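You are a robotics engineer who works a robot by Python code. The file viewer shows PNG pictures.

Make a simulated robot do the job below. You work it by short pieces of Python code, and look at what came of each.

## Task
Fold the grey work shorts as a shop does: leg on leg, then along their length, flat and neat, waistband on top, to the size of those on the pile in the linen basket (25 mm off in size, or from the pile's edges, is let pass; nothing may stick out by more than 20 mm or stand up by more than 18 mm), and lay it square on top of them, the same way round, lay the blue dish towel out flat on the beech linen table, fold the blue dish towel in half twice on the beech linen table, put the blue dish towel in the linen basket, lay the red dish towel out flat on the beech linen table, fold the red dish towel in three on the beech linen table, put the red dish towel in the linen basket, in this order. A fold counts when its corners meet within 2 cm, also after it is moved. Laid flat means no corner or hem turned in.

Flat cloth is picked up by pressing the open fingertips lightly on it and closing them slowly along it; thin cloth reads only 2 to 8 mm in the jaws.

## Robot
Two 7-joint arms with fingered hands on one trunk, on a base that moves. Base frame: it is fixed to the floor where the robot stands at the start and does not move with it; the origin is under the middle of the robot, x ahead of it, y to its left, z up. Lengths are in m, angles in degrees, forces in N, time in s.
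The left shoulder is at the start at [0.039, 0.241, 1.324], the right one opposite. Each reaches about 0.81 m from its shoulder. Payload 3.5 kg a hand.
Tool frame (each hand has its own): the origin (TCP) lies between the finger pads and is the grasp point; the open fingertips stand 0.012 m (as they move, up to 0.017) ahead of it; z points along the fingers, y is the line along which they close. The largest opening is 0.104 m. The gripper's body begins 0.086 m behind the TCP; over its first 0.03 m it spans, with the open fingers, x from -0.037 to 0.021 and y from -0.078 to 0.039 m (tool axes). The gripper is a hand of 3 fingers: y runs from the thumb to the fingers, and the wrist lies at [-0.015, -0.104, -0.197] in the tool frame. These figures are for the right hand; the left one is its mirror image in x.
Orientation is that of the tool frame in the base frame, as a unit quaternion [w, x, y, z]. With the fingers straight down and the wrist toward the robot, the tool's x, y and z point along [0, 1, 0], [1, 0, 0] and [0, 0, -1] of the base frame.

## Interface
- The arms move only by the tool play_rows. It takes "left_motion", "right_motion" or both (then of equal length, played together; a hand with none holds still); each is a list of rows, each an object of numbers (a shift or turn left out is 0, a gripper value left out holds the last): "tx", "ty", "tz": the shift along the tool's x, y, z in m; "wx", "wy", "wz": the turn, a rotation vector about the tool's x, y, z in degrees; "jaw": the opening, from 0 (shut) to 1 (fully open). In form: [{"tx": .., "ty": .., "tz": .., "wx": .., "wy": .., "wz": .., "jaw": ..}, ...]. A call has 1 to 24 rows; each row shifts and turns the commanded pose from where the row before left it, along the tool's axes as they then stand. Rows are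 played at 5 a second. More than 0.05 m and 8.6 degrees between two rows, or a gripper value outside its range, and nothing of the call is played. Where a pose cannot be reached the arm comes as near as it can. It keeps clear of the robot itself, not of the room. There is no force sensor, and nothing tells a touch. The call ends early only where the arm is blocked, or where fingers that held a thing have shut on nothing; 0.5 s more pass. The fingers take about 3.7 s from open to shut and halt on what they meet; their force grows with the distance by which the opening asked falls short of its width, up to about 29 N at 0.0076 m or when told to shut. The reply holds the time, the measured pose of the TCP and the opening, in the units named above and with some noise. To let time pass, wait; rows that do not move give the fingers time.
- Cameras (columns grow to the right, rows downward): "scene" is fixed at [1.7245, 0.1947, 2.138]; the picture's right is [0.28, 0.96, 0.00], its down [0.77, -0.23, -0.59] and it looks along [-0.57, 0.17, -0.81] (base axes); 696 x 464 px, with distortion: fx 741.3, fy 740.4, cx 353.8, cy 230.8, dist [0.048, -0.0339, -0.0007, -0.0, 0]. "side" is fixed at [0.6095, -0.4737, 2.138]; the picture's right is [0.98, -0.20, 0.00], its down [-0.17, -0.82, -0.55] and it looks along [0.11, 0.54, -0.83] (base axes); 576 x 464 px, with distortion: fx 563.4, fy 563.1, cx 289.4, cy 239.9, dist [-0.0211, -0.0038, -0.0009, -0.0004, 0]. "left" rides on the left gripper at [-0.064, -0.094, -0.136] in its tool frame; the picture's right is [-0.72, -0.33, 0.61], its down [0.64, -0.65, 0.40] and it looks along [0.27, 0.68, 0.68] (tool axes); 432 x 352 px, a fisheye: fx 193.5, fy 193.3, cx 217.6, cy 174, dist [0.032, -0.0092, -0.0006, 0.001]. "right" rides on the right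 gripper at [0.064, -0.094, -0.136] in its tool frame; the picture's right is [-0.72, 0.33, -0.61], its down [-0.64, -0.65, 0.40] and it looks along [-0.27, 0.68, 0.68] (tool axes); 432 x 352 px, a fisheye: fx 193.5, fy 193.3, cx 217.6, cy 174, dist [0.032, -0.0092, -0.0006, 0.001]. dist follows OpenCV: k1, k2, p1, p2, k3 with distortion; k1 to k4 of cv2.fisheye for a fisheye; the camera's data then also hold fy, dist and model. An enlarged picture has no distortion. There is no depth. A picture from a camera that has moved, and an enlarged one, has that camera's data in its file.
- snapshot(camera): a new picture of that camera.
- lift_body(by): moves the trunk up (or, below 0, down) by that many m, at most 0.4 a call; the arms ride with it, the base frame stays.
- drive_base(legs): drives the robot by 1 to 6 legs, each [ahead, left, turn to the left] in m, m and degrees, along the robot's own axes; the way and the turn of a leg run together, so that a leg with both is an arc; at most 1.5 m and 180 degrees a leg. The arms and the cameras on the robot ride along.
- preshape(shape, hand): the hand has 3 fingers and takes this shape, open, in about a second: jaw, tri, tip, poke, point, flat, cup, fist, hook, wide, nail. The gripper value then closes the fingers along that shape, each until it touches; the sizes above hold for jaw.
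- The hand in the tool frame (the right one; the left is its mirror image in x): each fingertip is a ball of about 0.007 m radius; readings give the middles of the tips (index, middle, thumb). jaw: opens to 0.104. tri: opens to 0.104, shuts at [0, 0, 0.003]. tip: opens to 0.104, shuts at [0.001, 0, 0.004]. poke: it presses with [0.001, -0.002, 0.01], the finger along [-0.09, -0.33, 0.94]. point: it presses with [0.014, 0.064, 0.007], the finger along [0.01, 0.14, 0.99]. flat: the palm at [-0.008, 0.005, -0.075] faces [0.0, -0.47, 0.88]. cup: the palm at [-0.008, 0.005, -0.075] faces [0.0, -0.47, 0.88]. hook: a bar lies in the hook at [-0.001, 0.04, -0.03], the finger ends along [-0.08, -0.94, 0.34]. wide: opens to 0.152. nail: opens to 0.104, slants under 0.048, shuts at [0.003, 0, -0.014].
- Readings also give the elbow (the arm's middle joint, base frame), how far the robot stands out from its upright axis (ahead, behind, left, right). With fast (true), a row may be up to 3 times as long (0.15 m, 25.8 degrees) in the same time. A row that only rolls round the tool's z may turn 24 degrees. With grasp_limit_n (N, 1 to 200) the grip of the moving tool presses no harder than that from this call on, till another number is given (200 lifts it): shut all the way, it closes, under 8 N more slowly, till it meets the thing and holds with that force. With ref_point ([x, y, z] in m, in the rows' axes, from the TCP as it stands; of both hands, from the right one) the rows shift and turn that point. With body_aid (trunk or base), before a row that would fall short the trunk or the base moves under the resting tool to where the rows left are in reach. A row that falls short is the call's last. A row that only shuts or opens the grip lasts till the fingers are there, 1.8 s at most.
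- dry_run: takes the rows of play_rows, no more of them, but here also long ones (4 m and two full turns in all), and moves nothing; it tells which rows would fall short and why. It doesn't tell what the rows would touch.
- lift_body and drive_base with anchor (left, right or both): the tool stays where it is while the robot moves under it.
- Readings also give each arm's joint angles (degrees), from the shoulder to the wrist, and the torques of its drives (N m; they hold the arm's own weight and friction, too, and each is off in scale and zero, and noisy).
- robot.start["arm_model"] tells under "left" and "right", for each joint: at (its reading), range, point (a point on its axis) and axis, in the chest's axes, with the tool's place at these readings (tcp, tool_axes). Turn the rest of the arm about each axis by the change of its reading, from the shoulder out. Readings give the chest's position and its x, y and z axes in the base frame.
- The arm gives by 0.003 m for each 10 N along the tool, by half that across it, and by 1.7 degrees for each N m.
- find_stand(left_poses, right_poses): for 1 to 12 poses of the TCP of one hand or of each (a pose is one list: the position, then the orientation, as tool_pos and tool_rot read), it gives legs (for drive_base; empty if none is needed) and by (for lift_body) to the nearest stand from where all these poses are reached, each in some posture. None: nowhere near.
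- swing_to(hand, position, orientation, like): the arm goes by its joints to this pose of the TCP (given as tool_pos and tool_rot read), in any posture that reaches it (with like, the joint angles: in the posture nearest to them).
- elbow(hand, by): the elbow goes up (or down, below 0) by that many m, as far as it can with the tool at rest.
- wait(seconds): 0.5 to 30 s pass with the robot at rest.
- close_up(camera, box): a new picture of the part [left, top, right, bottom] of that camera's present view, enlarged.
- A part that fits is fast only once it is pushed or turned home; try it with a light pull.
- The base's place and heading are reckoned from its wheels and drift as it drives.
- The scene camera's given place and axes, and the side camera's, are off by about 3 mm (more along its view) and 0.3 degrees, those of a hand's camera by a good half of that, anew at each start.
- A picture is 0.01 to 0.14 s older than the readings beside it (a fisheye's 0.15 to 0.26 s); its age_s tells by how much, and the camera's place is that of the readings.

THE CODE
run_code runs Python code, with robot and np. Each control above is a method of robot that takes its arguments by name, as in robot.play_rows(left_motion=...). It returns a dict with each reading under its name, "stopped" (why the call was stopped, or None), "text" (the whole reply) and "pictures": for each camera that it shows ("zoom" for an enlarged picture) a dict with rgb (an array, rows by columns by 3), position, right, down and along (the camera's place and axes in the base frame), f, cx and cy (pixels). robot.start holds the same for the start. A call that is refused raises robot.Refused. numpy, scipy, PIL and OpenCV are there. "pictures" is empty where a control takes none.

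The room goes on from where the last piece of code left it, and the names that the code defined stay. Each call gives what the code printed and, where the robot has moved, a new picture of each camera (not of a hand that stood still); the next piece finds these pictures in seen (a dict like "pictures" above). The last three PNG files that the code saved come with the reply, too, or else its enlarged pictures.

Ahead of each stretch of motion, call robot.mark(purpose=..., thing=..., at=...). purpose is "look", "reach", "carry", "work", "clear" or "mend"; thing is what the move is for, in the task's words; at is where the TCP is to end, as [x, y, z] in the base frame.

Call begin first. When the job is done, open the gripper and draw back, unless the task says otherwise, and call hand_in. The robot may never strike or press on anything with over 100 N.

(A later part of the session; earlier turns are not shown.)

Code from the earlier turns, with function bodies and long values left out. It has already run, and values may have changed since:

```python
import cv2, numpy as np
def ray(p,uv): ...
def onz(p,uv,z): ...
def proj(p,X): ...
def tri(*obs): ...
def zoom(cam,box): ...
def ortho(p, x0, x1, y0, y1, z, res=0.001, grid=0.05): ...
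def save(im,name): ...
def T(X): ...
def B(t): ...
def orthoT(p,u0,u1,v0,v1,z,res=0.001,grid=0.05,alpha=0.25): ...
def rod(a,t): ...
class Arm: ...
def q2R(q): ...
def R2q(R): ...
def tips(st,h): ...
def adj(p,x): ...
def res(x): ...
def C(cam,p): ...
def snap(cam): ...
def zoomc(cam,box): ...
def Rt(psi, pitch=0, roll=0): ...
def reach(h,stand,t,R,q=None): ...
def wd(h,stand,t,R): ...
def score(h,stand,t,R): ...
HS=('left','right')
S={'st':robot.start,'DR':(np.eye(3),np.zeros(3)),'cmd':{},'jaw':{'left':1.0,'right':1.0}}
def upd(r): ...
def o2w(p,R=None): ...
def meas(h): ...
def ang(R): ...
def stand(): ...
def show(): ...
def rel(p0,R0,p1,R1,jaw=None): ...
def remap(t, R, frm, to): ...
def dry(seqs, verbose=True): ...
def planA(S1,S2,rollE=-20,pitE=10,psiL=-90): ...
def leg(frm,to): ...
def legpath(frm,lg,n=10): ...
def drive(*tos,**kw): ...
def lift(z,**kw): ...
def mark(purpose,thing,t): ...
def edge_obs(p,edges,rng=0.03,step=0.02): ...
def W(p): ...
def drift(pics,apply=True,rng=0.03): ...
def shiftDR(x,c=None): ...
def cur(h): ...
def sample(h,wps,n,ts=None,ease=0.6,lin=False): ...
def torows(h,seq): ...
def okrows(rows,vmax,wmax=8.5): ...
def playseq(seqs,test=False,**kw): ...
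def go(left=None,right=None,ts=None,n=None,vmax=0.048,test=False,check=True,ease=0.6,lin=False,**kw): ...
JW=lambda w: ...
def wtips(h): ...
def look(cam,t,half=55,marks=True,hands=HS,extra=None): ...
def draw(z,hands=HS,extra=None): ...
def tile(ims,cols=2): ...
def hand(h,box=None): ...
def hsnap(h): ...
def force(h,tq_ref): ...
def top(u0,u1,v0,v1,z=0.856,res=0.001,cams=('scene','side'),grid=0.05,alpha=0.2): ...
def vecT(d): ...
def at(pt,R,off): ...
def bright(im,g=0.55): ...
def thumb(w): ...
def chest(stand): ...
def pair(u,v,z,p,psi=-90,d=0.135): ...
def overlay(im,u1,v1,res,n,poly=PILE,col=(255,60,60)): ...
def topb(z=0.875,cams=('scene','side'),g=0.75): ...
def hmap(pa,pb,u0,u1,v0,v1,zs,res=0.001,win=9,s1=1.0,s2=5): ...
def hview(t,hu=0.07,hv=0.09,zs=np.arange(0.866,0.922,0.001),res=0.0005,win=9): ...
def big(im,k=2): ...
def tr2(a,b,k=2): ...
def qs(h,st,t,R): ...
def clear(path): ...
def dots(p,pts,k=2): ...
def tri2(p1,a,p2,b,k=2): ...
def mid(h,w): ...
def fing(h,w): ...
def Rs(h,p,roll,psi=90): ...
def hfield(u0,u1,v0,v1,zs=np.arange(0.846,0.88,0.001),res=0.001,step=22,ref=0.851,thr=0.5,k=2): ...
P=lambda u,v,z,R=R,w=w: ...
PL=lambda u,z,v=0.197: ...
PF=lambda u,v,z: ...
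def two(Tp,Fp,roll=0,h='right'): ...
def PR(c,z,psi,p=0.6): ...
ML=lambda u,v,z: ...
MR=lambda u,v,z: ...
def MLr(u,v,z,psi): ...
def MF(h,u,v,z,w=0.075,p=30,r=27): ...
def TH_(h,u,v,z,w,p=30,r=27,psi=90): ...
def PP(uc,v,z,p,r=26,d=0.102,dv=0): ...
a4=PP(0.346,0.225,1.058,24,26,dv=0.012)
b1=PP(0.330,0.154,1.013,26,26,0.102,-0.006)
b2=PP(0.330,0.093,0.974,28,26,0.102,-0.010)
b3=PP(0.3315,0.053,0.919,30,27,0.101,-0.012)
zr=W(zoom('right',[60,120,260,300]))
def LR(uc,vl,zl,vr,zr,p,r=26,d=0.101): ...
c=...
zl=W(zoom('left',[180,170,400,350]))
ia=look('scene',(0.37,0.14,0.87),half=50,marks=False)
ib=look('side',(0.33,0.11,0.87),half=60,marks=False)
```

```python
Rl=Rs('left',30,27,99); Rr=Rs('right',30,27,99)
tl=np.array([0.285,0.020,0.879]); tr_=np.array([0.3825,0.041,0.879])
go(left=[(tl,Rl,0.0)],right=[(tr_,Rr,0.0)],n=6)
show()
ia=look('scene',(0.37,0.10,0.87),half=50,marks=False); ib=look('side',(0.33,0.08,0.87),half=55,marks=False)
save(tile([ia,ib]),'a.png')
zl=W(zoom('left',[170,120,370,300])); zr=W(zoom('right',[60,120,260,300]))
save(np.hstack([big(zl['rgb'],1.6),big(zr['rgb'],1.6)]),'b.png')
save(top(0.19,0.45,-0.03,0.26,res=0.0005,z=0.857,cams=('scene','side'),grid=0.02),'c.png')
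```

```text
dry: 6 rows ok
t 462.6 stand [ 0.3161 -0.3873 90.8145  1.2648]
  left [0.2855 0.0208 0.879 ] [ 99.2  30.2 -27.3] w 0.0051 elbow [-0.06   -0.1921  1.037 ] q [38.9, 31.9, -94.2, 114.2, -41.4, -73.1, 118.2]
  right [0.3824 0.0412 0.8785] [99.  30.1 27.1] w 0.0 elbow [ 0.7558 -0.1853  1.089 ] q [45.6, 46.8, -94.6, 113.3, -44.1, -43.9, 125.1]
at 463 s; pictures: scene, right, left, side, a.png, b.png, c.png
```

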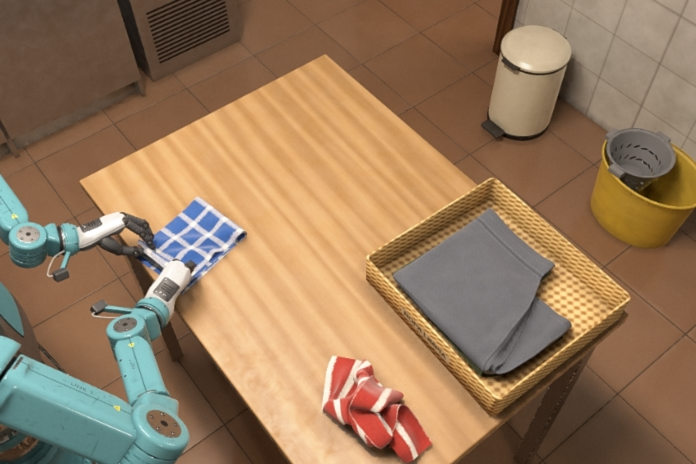

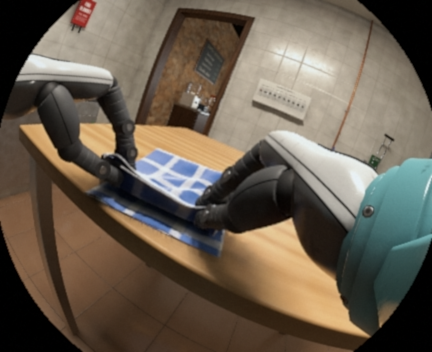

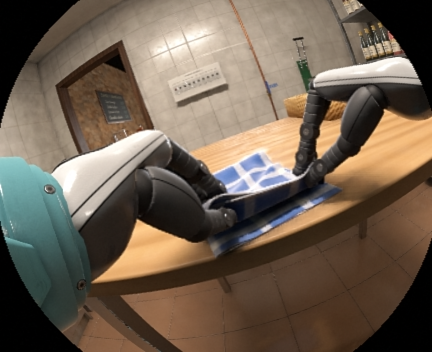

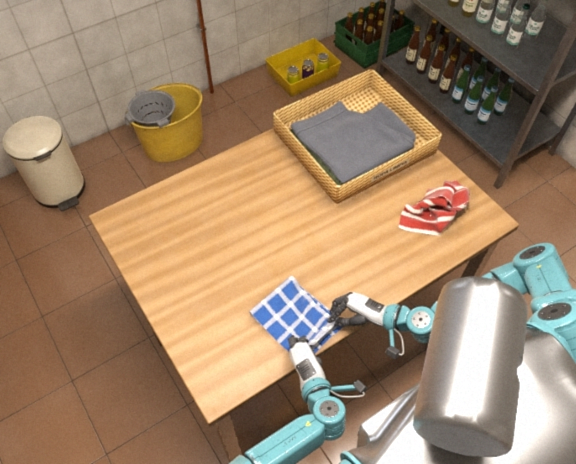

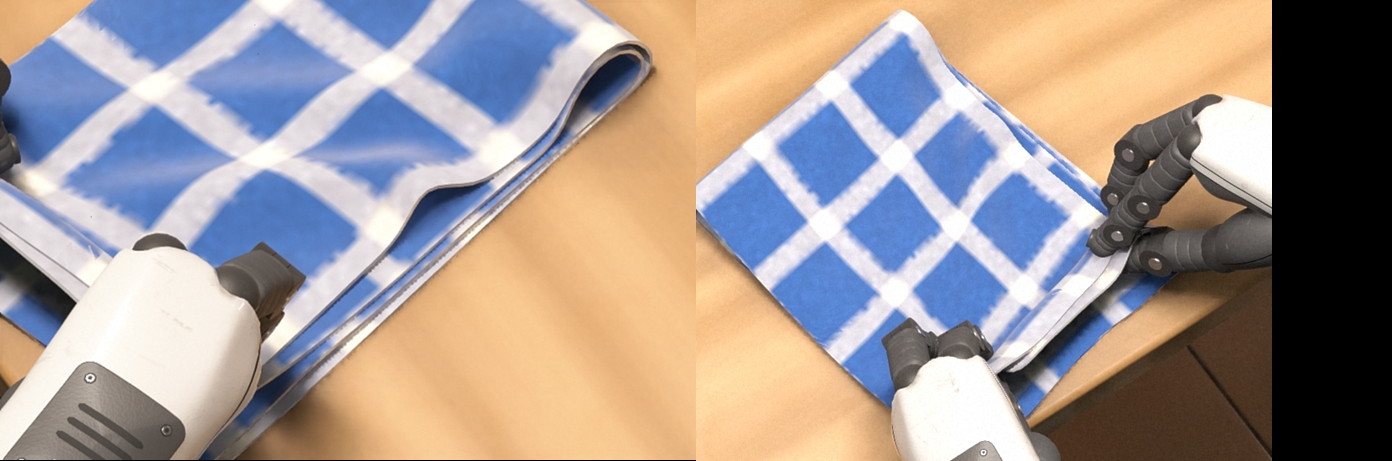

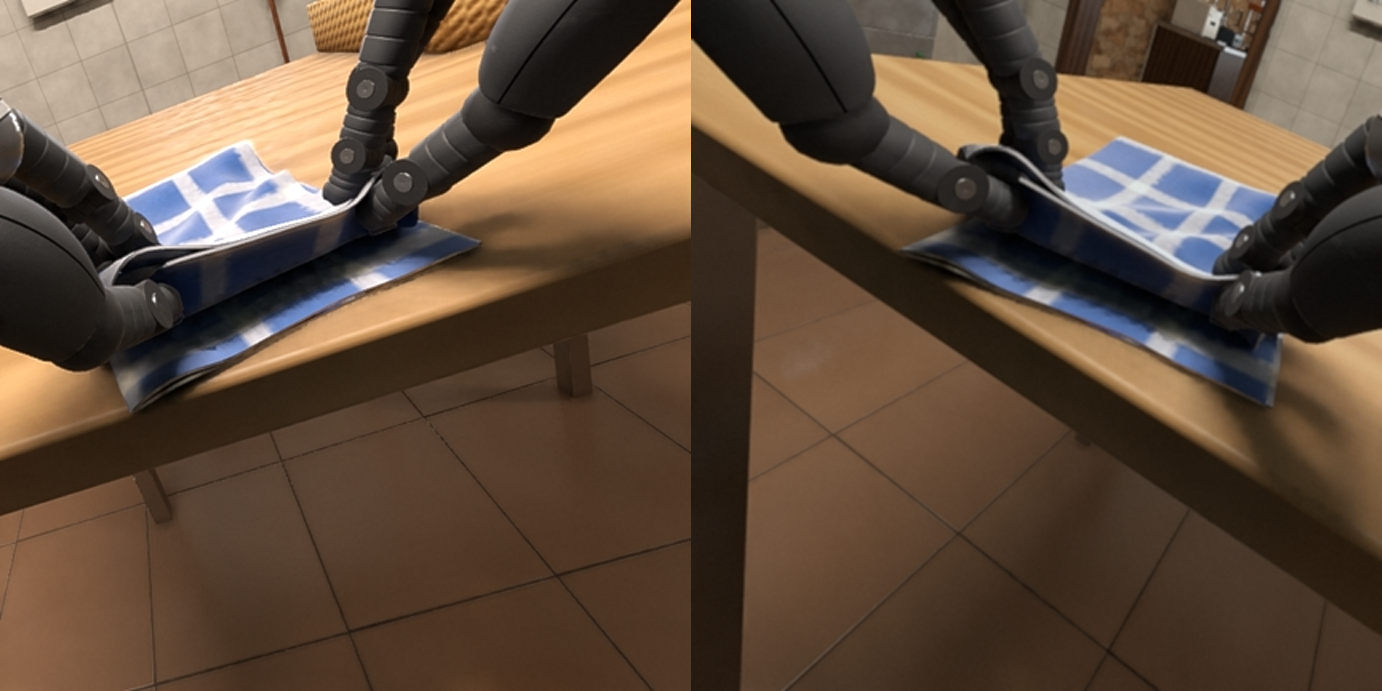

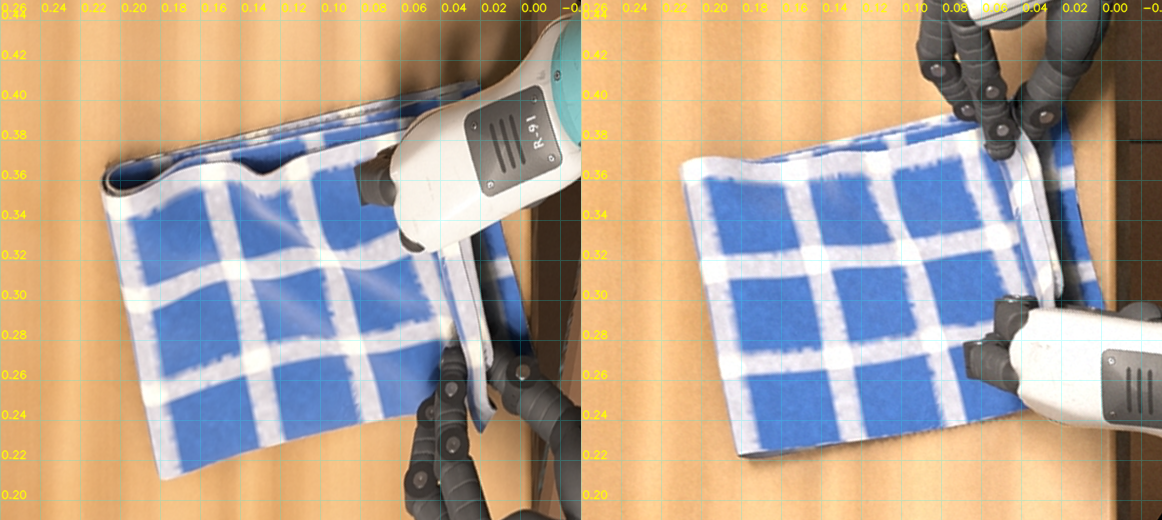

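```python
def FR(o,ang):
    a=np.radians(ang); e=np.array([np.cos(a),np.sin(a),0]); n=np.array([-np.sin(a),np.cos(a),0]); o=np.array([o[0],o[1],0.855])
    def f(al,h,p,r=26,dz=0.004,da=0.0,lat=0.002,d=0.101):
        c=o+lat*e+al*n+np.array([0,0,h])
        return (c-e*d/2-n*da/2+np.array([0,0,dz/2]),Rs('left',p,r,90+ang),0.0),(c+e*d/2+n*da/2-np.array([0,0,dz/2]),Rs('right',p,r,90+ang),0.0)
    return f
f=FR((0.335,0.0085),11.5)
c=[f(0.075,0.08,29),f(0.14,0.148,27),f(0.220,0.197,25),f(0.157,0.152,26),f(0.103,0.113,28),f(0.064,0.064,30,27)]
go(left=[x[0] for x in c[:3]],right=[x[1] for x in c[:3]],n=11)
zl=W(zoom('left',[180,170,400,350]))
im=top(0.19,0.45,-0.03,0.26,res=0.0005,z=0.854,cams=('side',),grid=0.02)
save(tile([zl['rgb'],im]),'a.png')
```

```text
dry: 11 rows ok
at 466 s; pictures: scene, right, left, side, a.png
```

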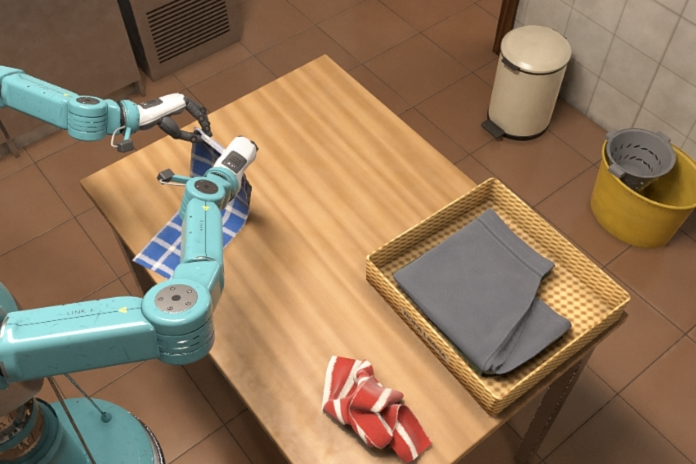

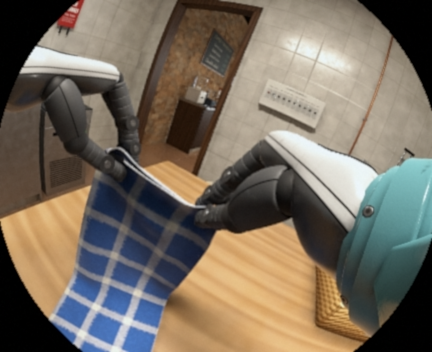

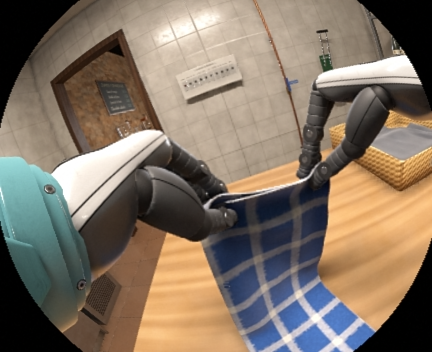

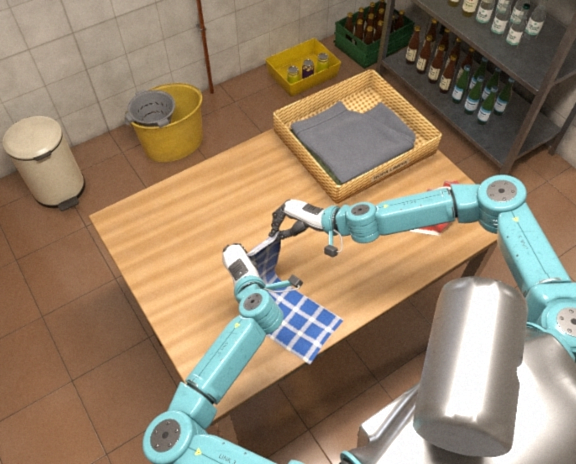

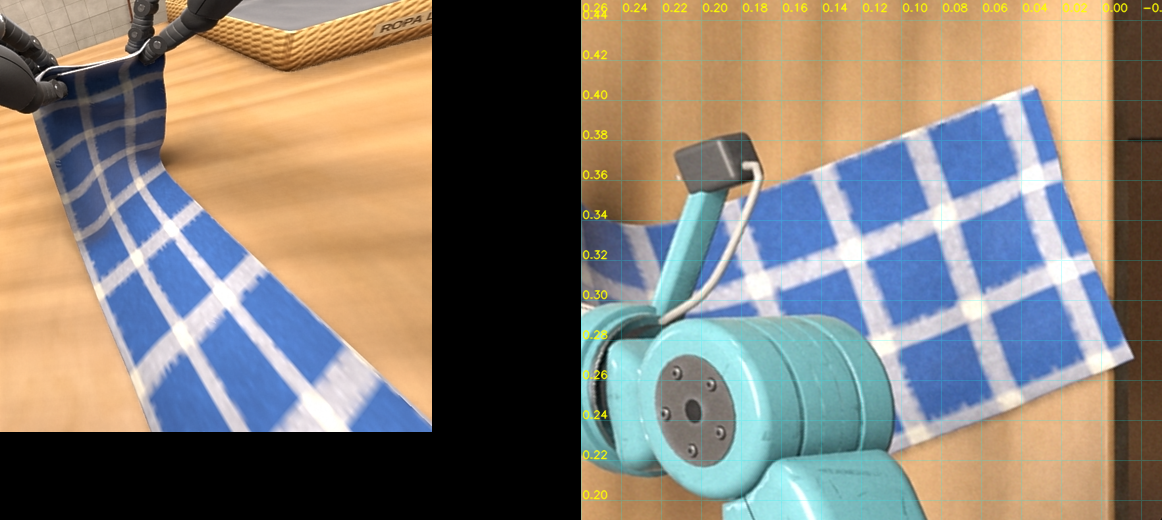

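```python
f1=FR((0.339,0.009),11.5); f2=FR((0.339,0.009),19)
def setpsi(pr,psi,p,r=27): return ((pr[0][0],Rs('left',p,r,psi),0.0),(pr[1][0],Rs('right',p,r,psi),0.0))
c=[f1(0.157,0.152,26,dz=0.012,lat=-0.002),f1(0.103,0.113,28,dz=0.012,lat=-0.002),setpsi(f2(0.064,0.064,30,27,dz=0.004),104,30)]
go(left=[x[0] for x in c],right=[x[1] for x in c],ts=[5,10,15],n=15,ease=0.5)
show()
ia=look('scene',(0.36,0.14,0.87),half=50,marks=False); ib=look('side',(0.31,0.11,0.87),half=60,marks=False)
save(tile([ia,ib]),'a.png')
save(top(0.17,0.43,-0.03,0.26,res=0.0004,z=0.857,cams=('scene','side'),grid=0.02),'c.png')
```

```text
dry: 15 rows ok
t 469.3 stand [ 0.3161 -0.3873 90.8145  1.2656]
  left [0.2735 0.0531 0.9211] [104.1  29.9 -27.4] w 0.0023 elbow [-0.0601 -0.1753  1.05  ] q [42.6, 32.0, -89.4, 118.2, -33.8, -77.7, 113.6]
  right [0.3673 0.0858 0.9161] [103.8  29.9  27. ] w 0.0 elbow [ 0.7501 -0.1555  1.114 ] q [55.0, 45.5, -93.3, 110.6, -32.3, -34.8, 119.8]
at 469 s; pictures: scene, right, left, side, a.png, c.png
```

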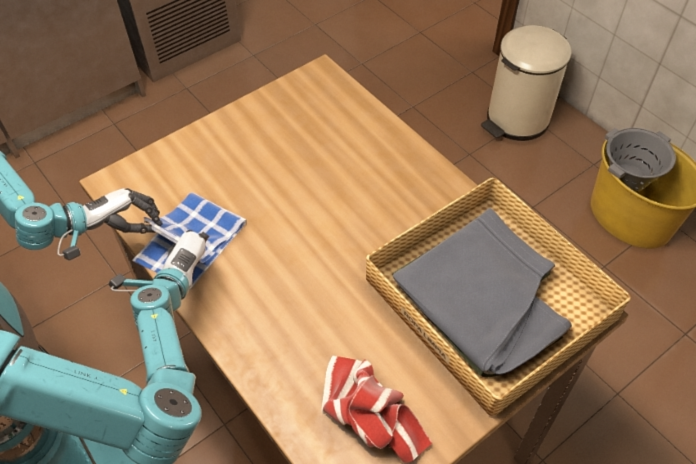

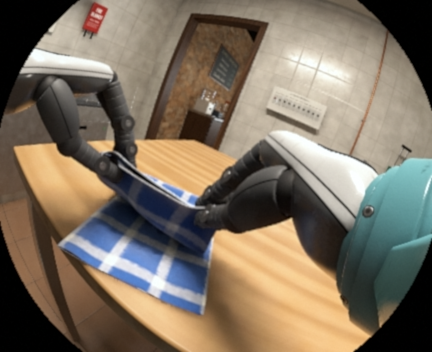

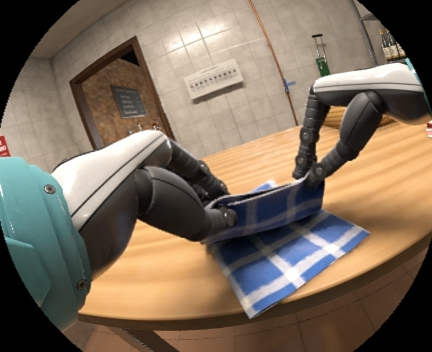

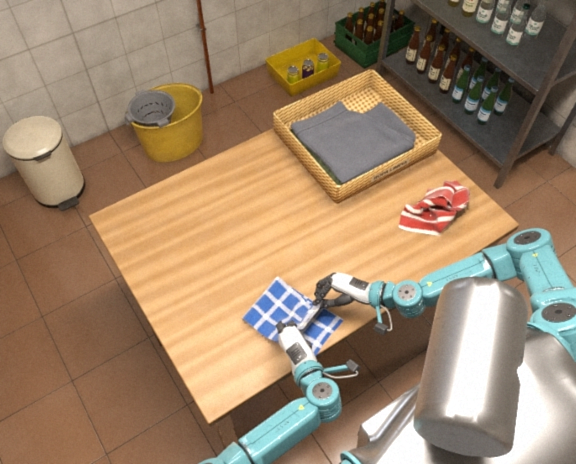

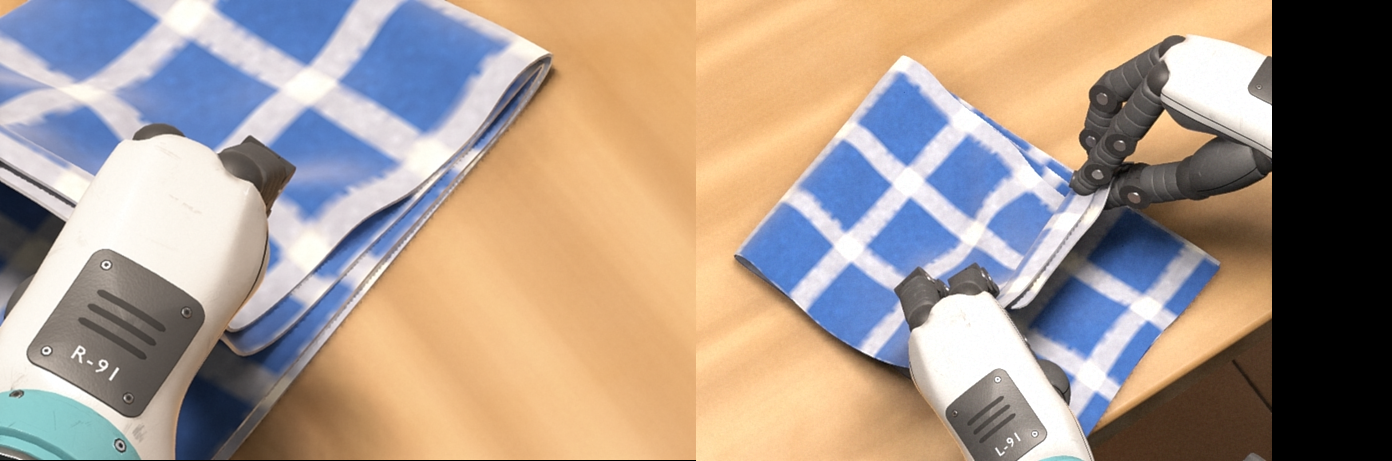

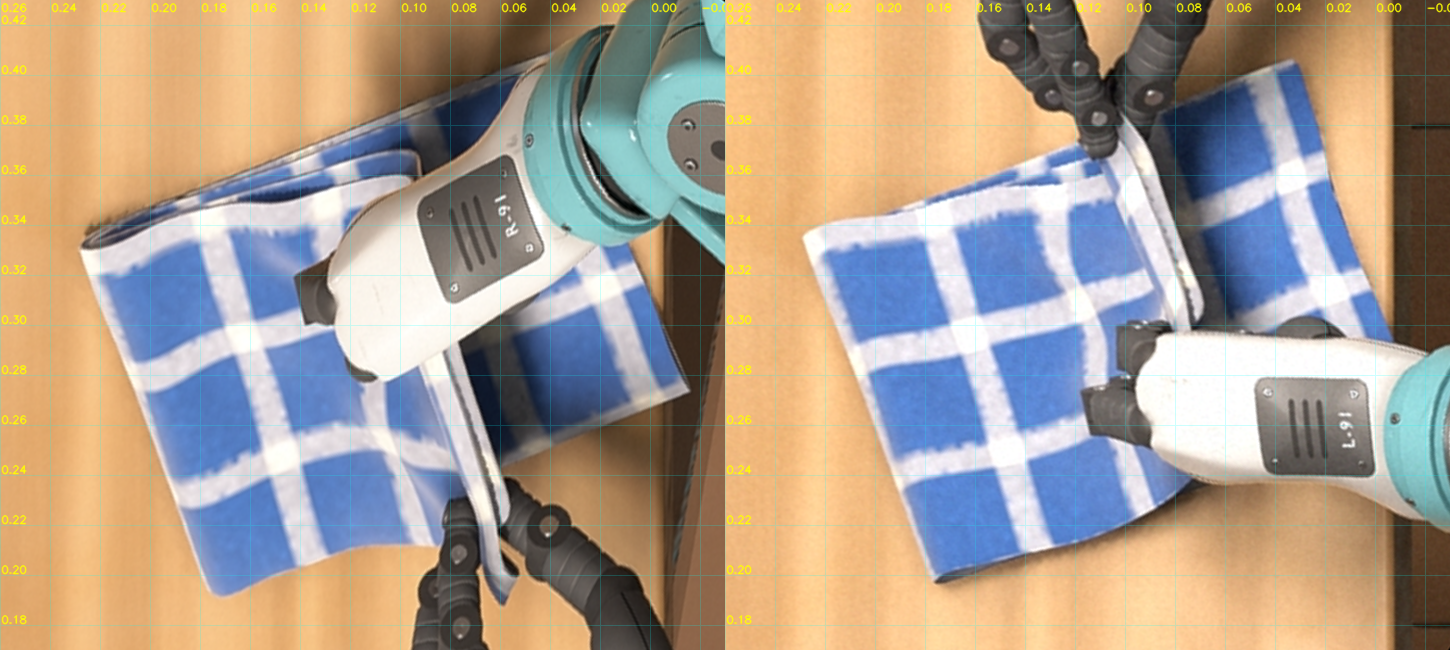

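```python
f2=FR((0.3395,0.009),20.2)
e=setpsi(f2(0.039,0.024,30,27,dz=0.0,da=0.002,lat=0.005),106,30)
go(left=[e[0]],right=[e[1]],n=6)
show()
ia=look('scene',(0.36,0.11,0.87),half=50,marks=False); ib=look('side',(0.31,0.09,0.87),half=55,marks=False)
save(tile([ia,ib]),'a.png')
save(top(0.17,0.43,-0.03,0.26,res=0.0004,z=0.857,cams=('scene','side'),grid=0.02),'c.png')
```

```text
dry: 6 rows ok
t 470.9 stand [ 0.3161 -0.3873 90.8145  1.2646]
  left [0.2842 0.0288 0.8786] [106.1  29.9 -27.1] w 0.0023 elbow [-0.0397 -0.1909  1.027 ] q [37.7, 27.7, -92.6, 112.0, -40.6, -80.4, 117.9]
  right [0.3773 0.0653 0.8787] [105.9  30.   27.2] w 0.0 elbow [ 0.7543 -0.1797  1.093 ] q [46.9, 46.4, -90.0, 107.1, -44.1, -29.7, 125.7]
at 471 s; pictures: scene, right, left, side, a.png, c.png
```

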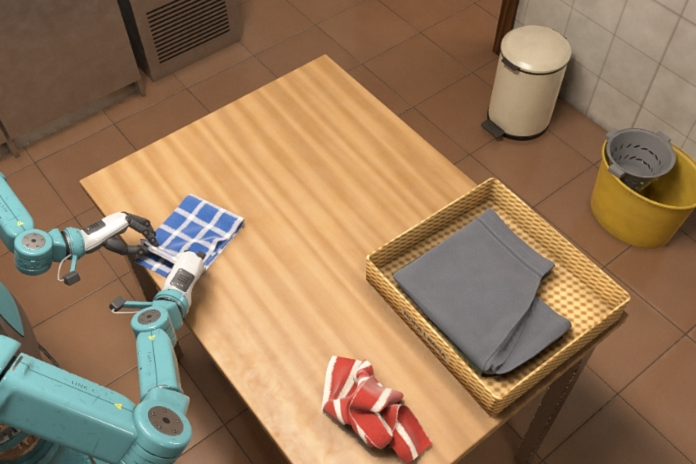

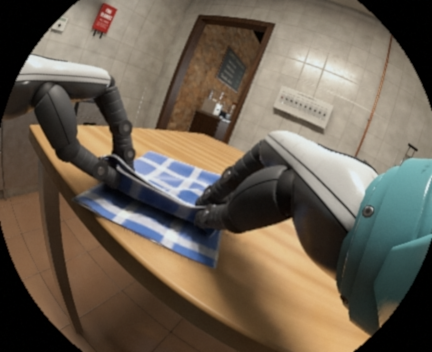

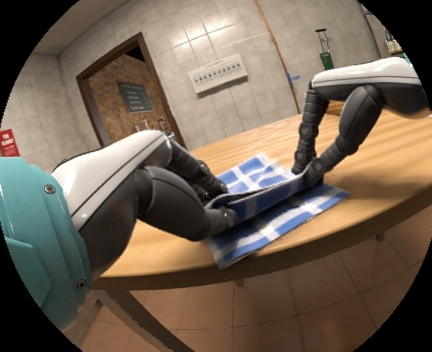

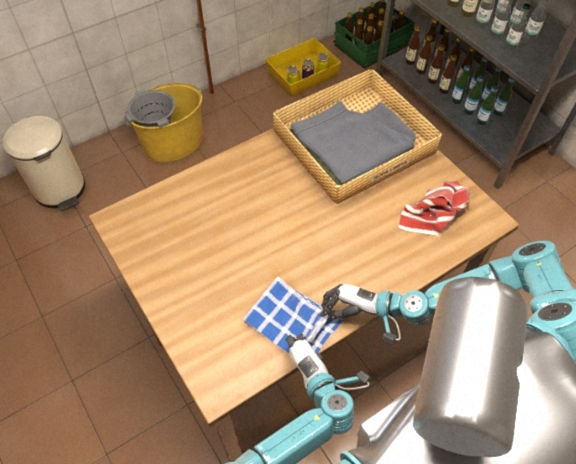

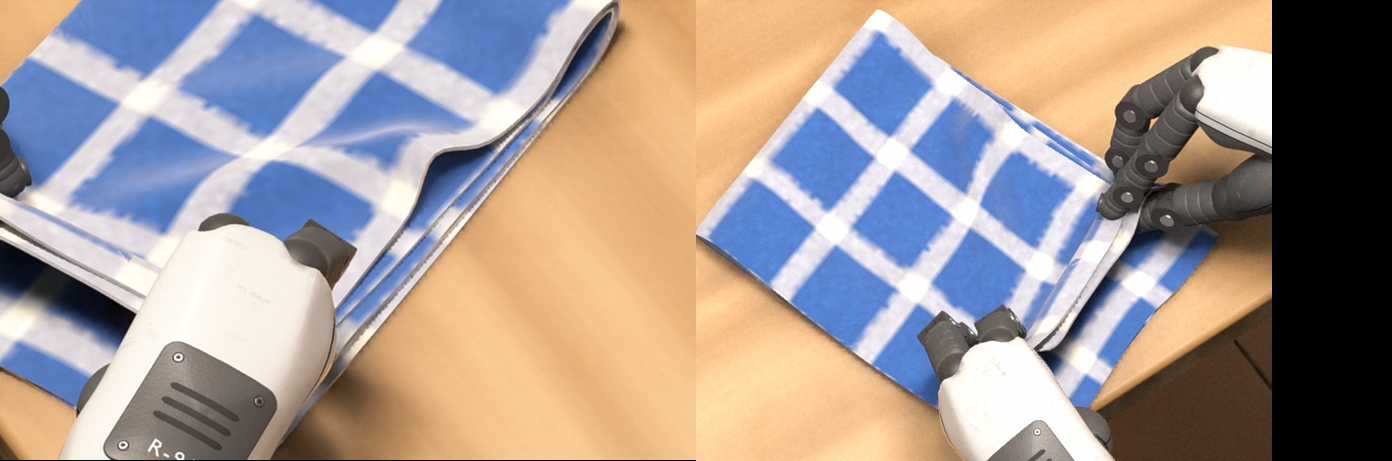

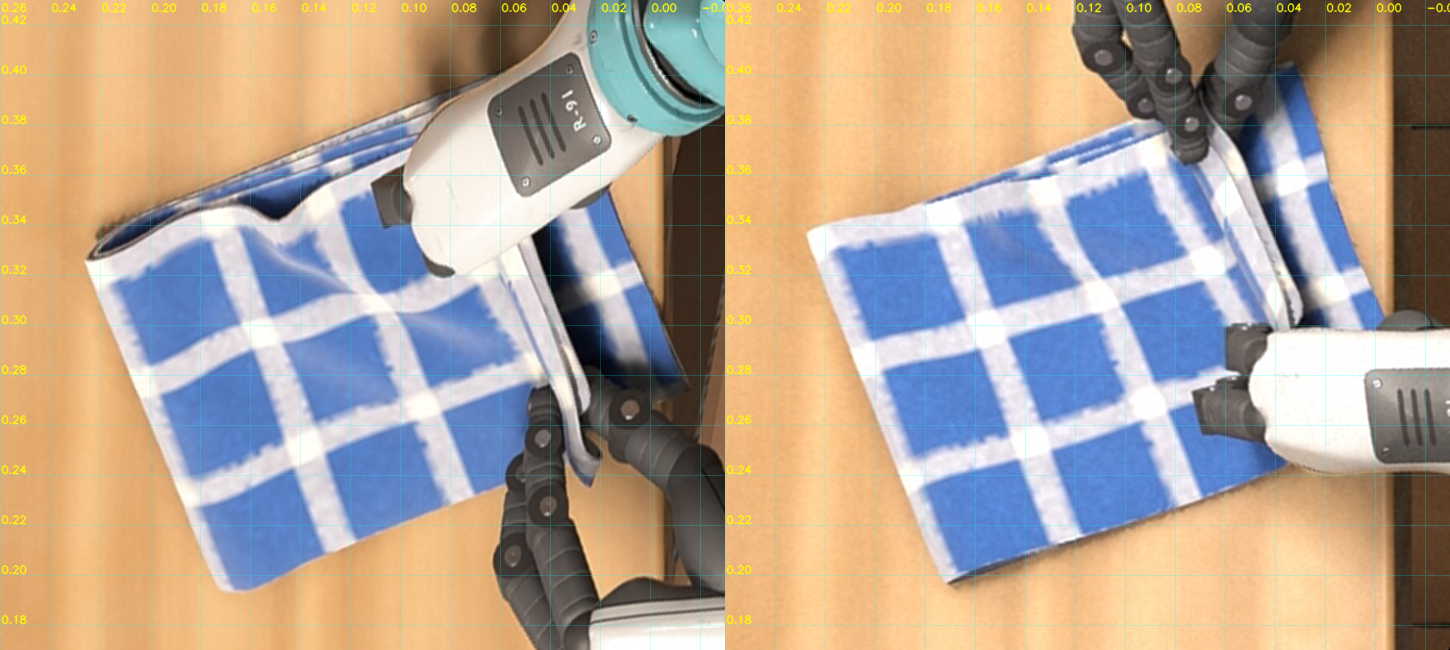

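```python
nv=np.array([-0.345,0.939,0]); wp={}
for h in HS:
    t_,R_=cur(h); th=t_+vecT(R_@np.array(thumb(0.0)))
    wp[h]=[(at(th,R_,thumb(0.012))[0],R_,JW(0.012)),(at(th-0.004*nv+np.array([0,0,-0.001]),R_,thumb(0.028))[0],R_,JW(0.028)),(at(th-0.028*nv+np.array([0,0,-0.002]),R_,thumb(0.05))[0],R_,JW(0.05)),(at(th-0.058*nv+np.array([0,0,0.0]),R_,thumb(0.07))[0],R_,JW(0.07))]
    print(h,th)
mark('clear','blue dish towel',wp['right'][-1][0])
go(left=wp['left'],right=wp['right'],ts=[3,6,10,14],n=14,lin=True,ease=0)
show()
ia=look('scene',(0.36,0.08,0.87),half=50,marks=False); ib=look('side',(0.32,0.07,0.87),half=55,marks=False)
save(tile([ia,ib]),'a.png')
zl=W(zoom('left',[170,120,370,300])); zr=W(zoom('right',[60,120,260,300]))
save(np.hstack([big(zl['rgb'],1.6),big(zr['rgb'],1.6)]),'b.png')
save(top(0.17,0.43,-0.03,0.26,res=0.0004,z=0.857,cams=('scene','side'),grid=0.02),'c.png')
```

```text
left [0.2863 0.0248 0.8732]
right [0.3778 0.0608 0.8732]
dry: 14 rows ok
t 474.2 stand [ 0.3161 -0.3873 90.8145  1.265 ]
  left [0.2955 0.0032 0.8963] [106.1  29.9 -27.1] w 0.0698 elbow [-0.0336 -0.1948  1.021 ] q [36.4, 26.4, -93.8, 117.0, -41.9, -85.9, 114.5]
  right [0.3896 0.0402 0.8959] [105.9  29.9  27.1] w 0.0718 elbow [ 0.7736 -0.1918  1.107 ] q [47.0, 51.4, -91.7, 114.8, -43.2, -32.8, 123.9]
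at 474 s; pictures: scene, right, left, side, a.png, b.png, c.png
```

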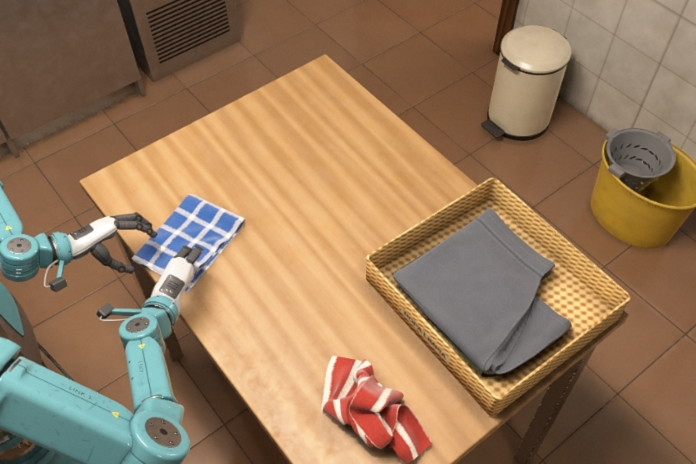

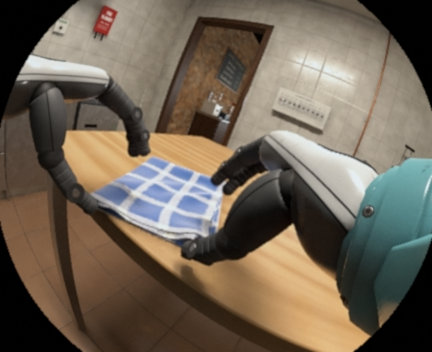

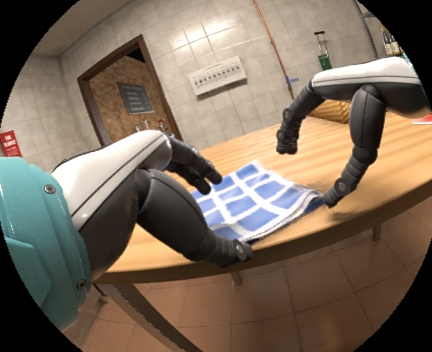

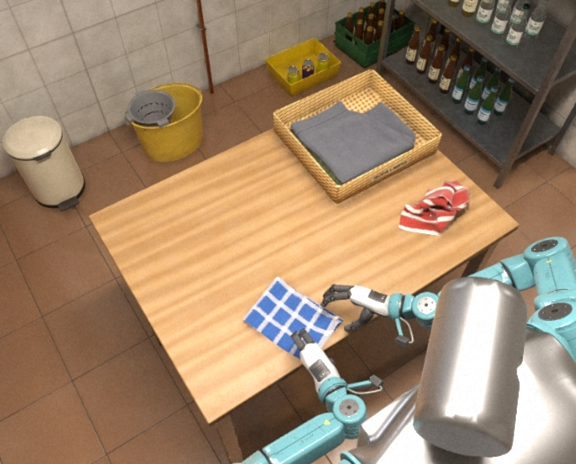

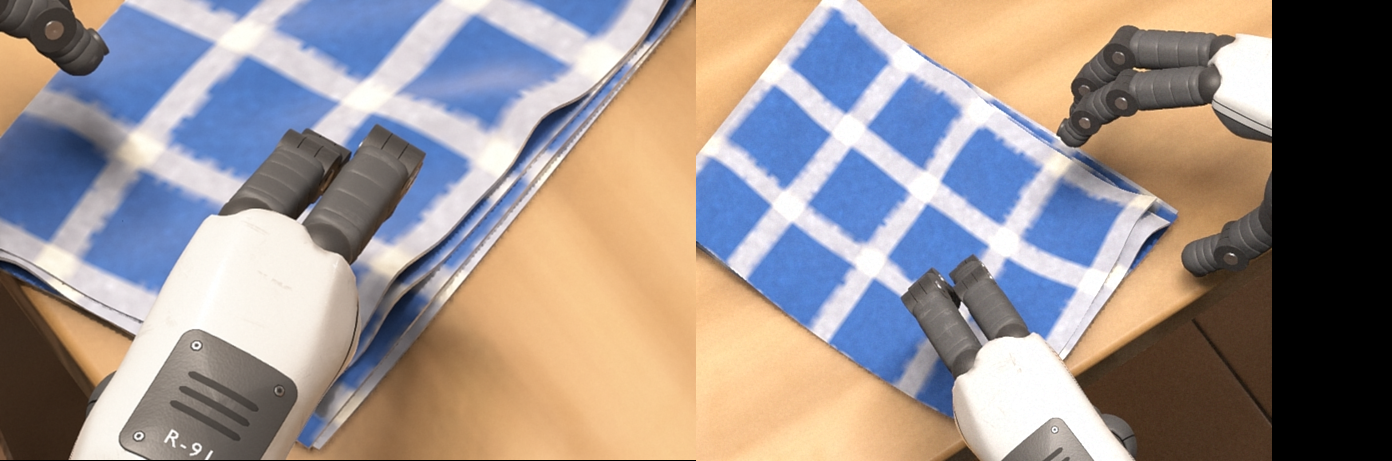

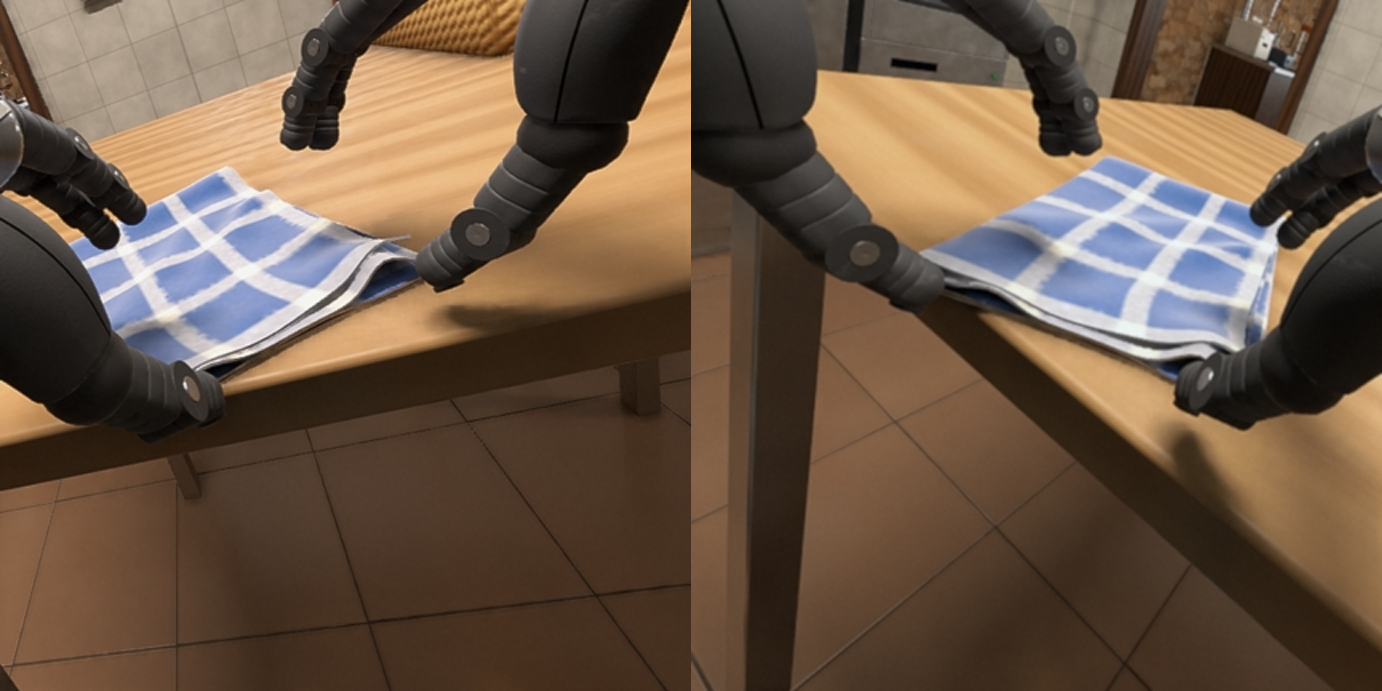

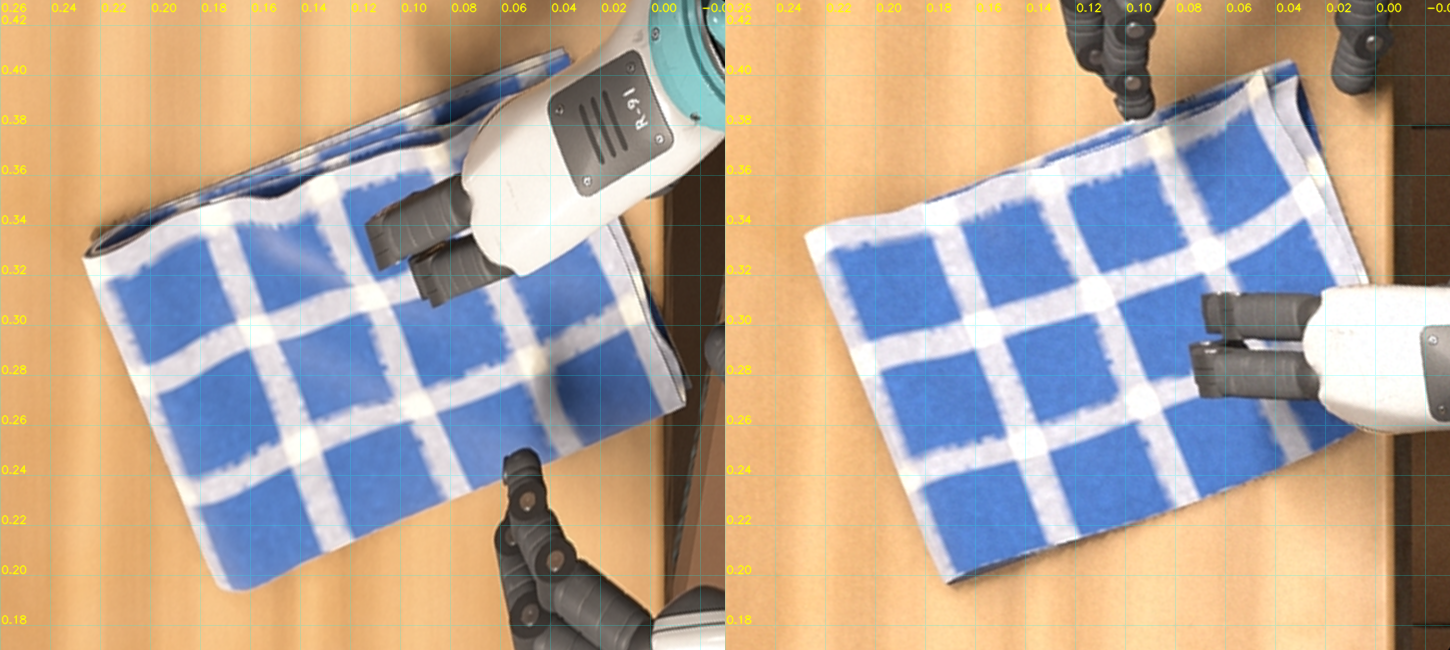

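```python
ib=look('side',(0.395,0.04,0.86),half=18,marks=False); pb=S['zside']
zl=W(zoom('left',[290,170,340,220])); zr=W(zoom('right',[165,205,235,270]))
save(tile([ib,big(zl['rgb'],1.3),big(zr['rgb'],1.3)],3),'a.png')
```

```text
at 474 s; pictures: a.png
```

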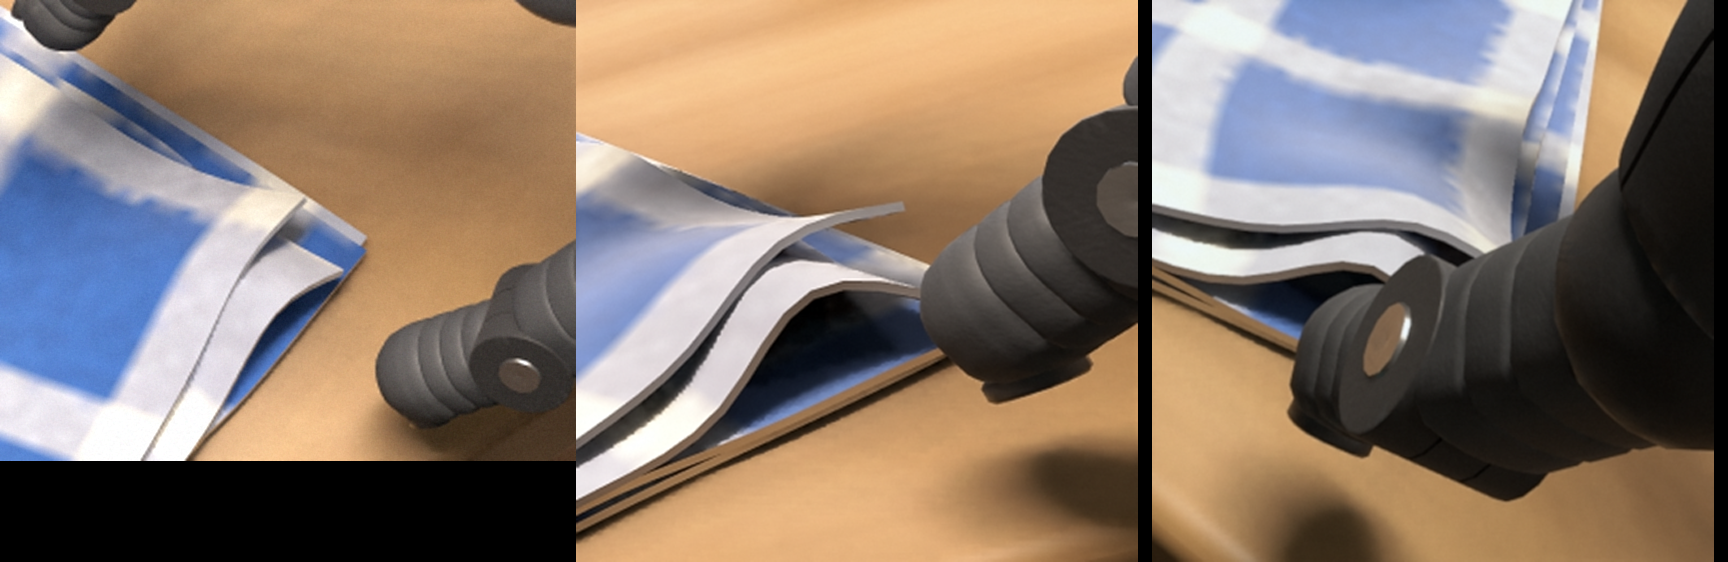

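```python
def t2(p1,a,k1,p2,b,k2):
    p,e=tri((p1,(a[0]/k1,a[1]/k1)),(p2,(b[0]/k2,b[1]/k2))); return T(p),e
c1_=t2(pb,(304,201),1,zl,(904-576,206),1.3); c2_=t2(pb,(342,272),1,zl,(926-576,293),1.3)
c3_=T(onz(pb,(367,245),0.853)) if False else None
print('L1',c1_); print('L2',c2_); print('L3',onz(pb,(367,246),0.853)); print('L4',onz(pb,(366,237),0.852))
```

```text
L1 (array([0.3989, 0.0413, 0.8665]), [0.0001, 0.0001])
L2 (array([0.3966, 0.0292, 0.8621]), [0.0013, 0.0013])
L3 [0.8679 0.0974 0.853 ]
L4 [0.8684 0.0994 0.852 ]
at 474 s; pictures: none, as the robot has not moved
```

```python
a=robot.snapshot(camera='scene')['pictures']['scene']; b=robot.snapshot(camera='side')['pictures']['side']
pa_=C('scene',a); pb_=C('side',b)
save(np.hstack([orthoT(p,0.3,2.0,-0.9,1.7,0.0,res=0.003,grid=0.2) for p in (pa_,pb_)]),'a.png')
zl=W(zoom('left',[200,0,432,200])); zr=W(zoom('right',[200,0,432,232]))
save(tile([big(zl['rgb'],1.5),big(zr['rgb'],1.5)]),'b.png')
print(S['st']['stands out'] if 'stands out' in S['st'] else [k for k in S['st']])
print(T(np.array([[1.7245,0.1947,2.138],[0.6095,-0.4737,2.138],[0,0,0]])))
```

```text
[0.49, 0.24, 0.41, 0.52]
[[ 1.2383 -0.1955  2.138 ]
 [-0.0455 -0.3998  2.138 ]
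 [-0.4343  0.2671  0.    ]]
at 474 s; pictures: a.png, b.png
```

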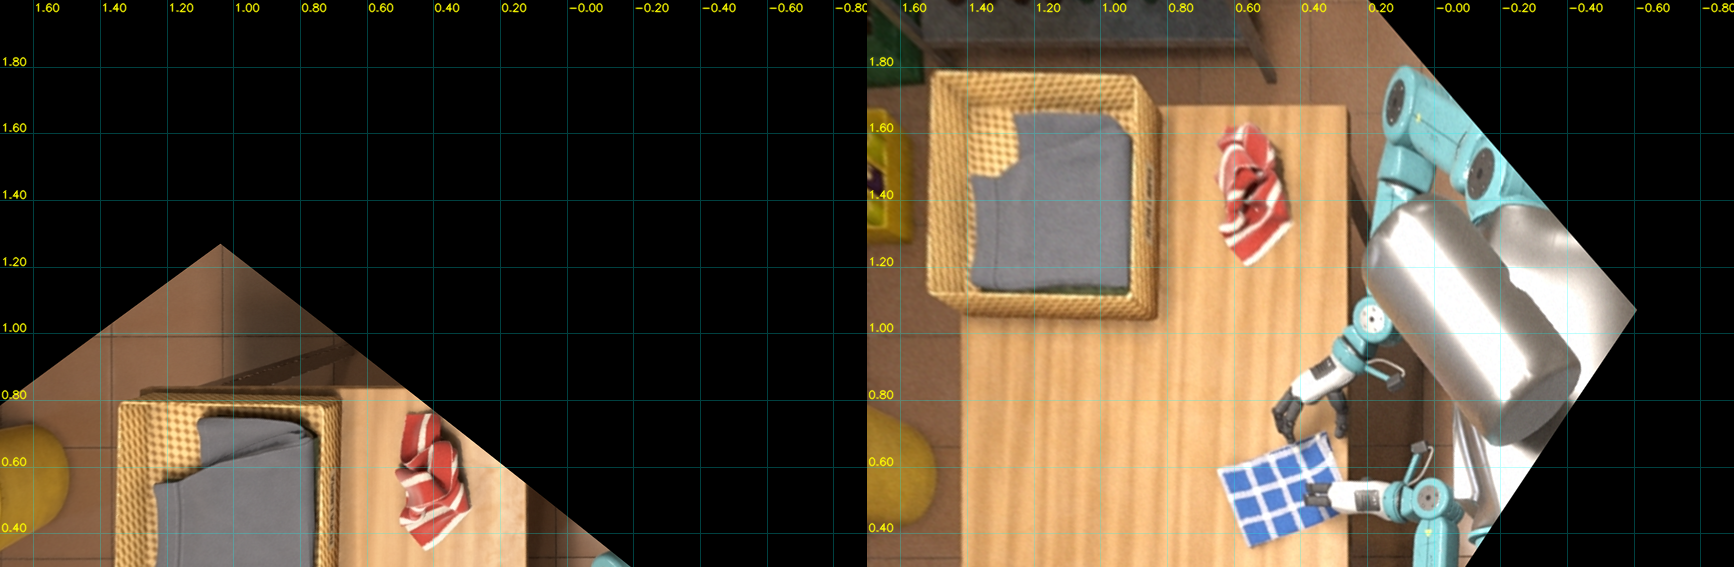

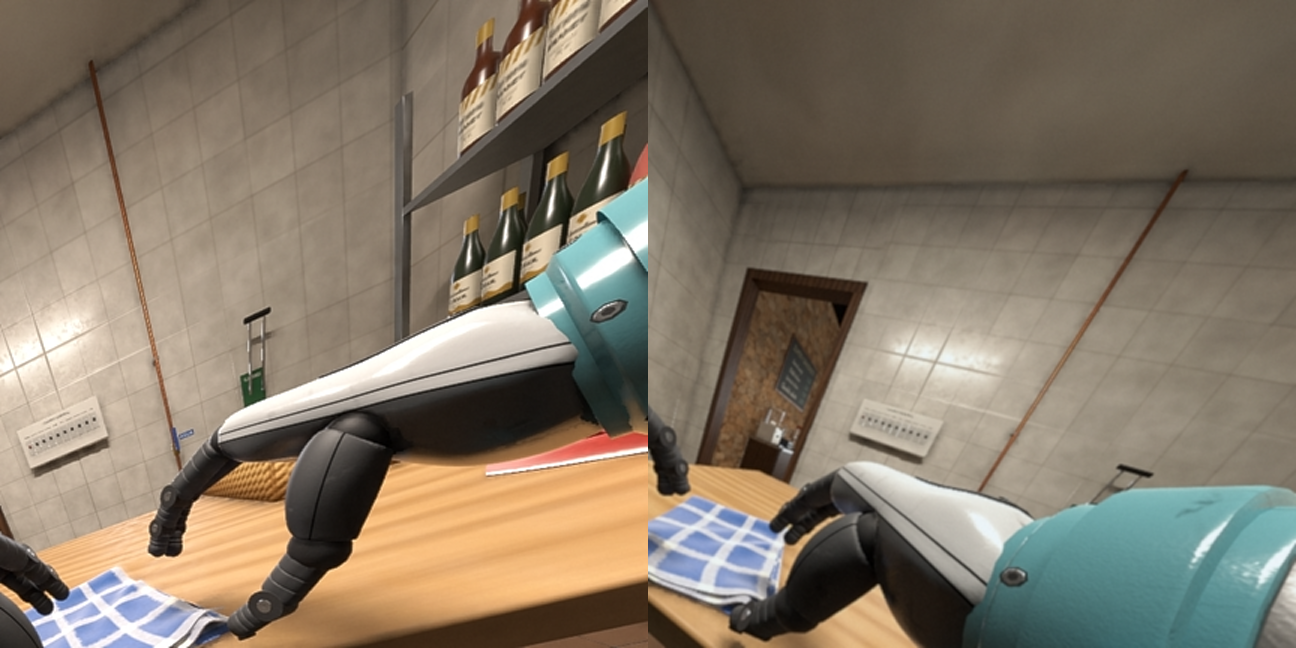

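```python
def MFp(h,u,v,z,w=0.088,p=30,r=27,psi=96):
    R_=Rs(h,p,r,psi); return (at((u,v,z),R_,mid(h,w))[0],R_,JW(w))
mark('work','blue dish towel',MFp('right',0.386,0.036,0.861)[0])
go(right=[MFp('right',0.390,0.040,0.905,0.08,psi=101),MFp('right',0.385,0.037,0.882),MFp('right',0.386,0.036,0.861),MFp('right',0.386,0.036,0.861),MFp('right',0.384,0.040,0.882),MFp('right',0.373,0.062,0.885)],ts=[3,5,8,11,13,15],n=15,lin=True,ease=0)
r=upd(robot.wait(seconds=1.0))
show()
ib=look('side',(0.39,0.04,0.86),half=22,marks=False); pb=S['zside']
zl=W(zoom('left',[285,165,350,230]))
save(tile([ib,big(zl['rgb'],1.3)],2),'a.png')
```

```text
dry: 15 rows ok
t 478.5 stand [ 0.3161 -0.3873 90.8145  1.266 ]
  left [0.2954 0.0034 0.8965] [106.1  29.9 -27.1] w 0.0702 elbow [-0.0339 -0.1958  1.022 ] q [36.3, 26.4, -93.8, 116.8, -41.9, -85.8, 114.6]
  right [0.3701 0.0127 0.8663] [96.1 30.  26.9] w 0.0905 elbow [ 0.7446 -0.205   1.065 ] q [37.6, 44.0, -91.7, 114.7, -46.7, -50.1, 121.4]
at 479 s; pictures: scene, right, side, a.png
```

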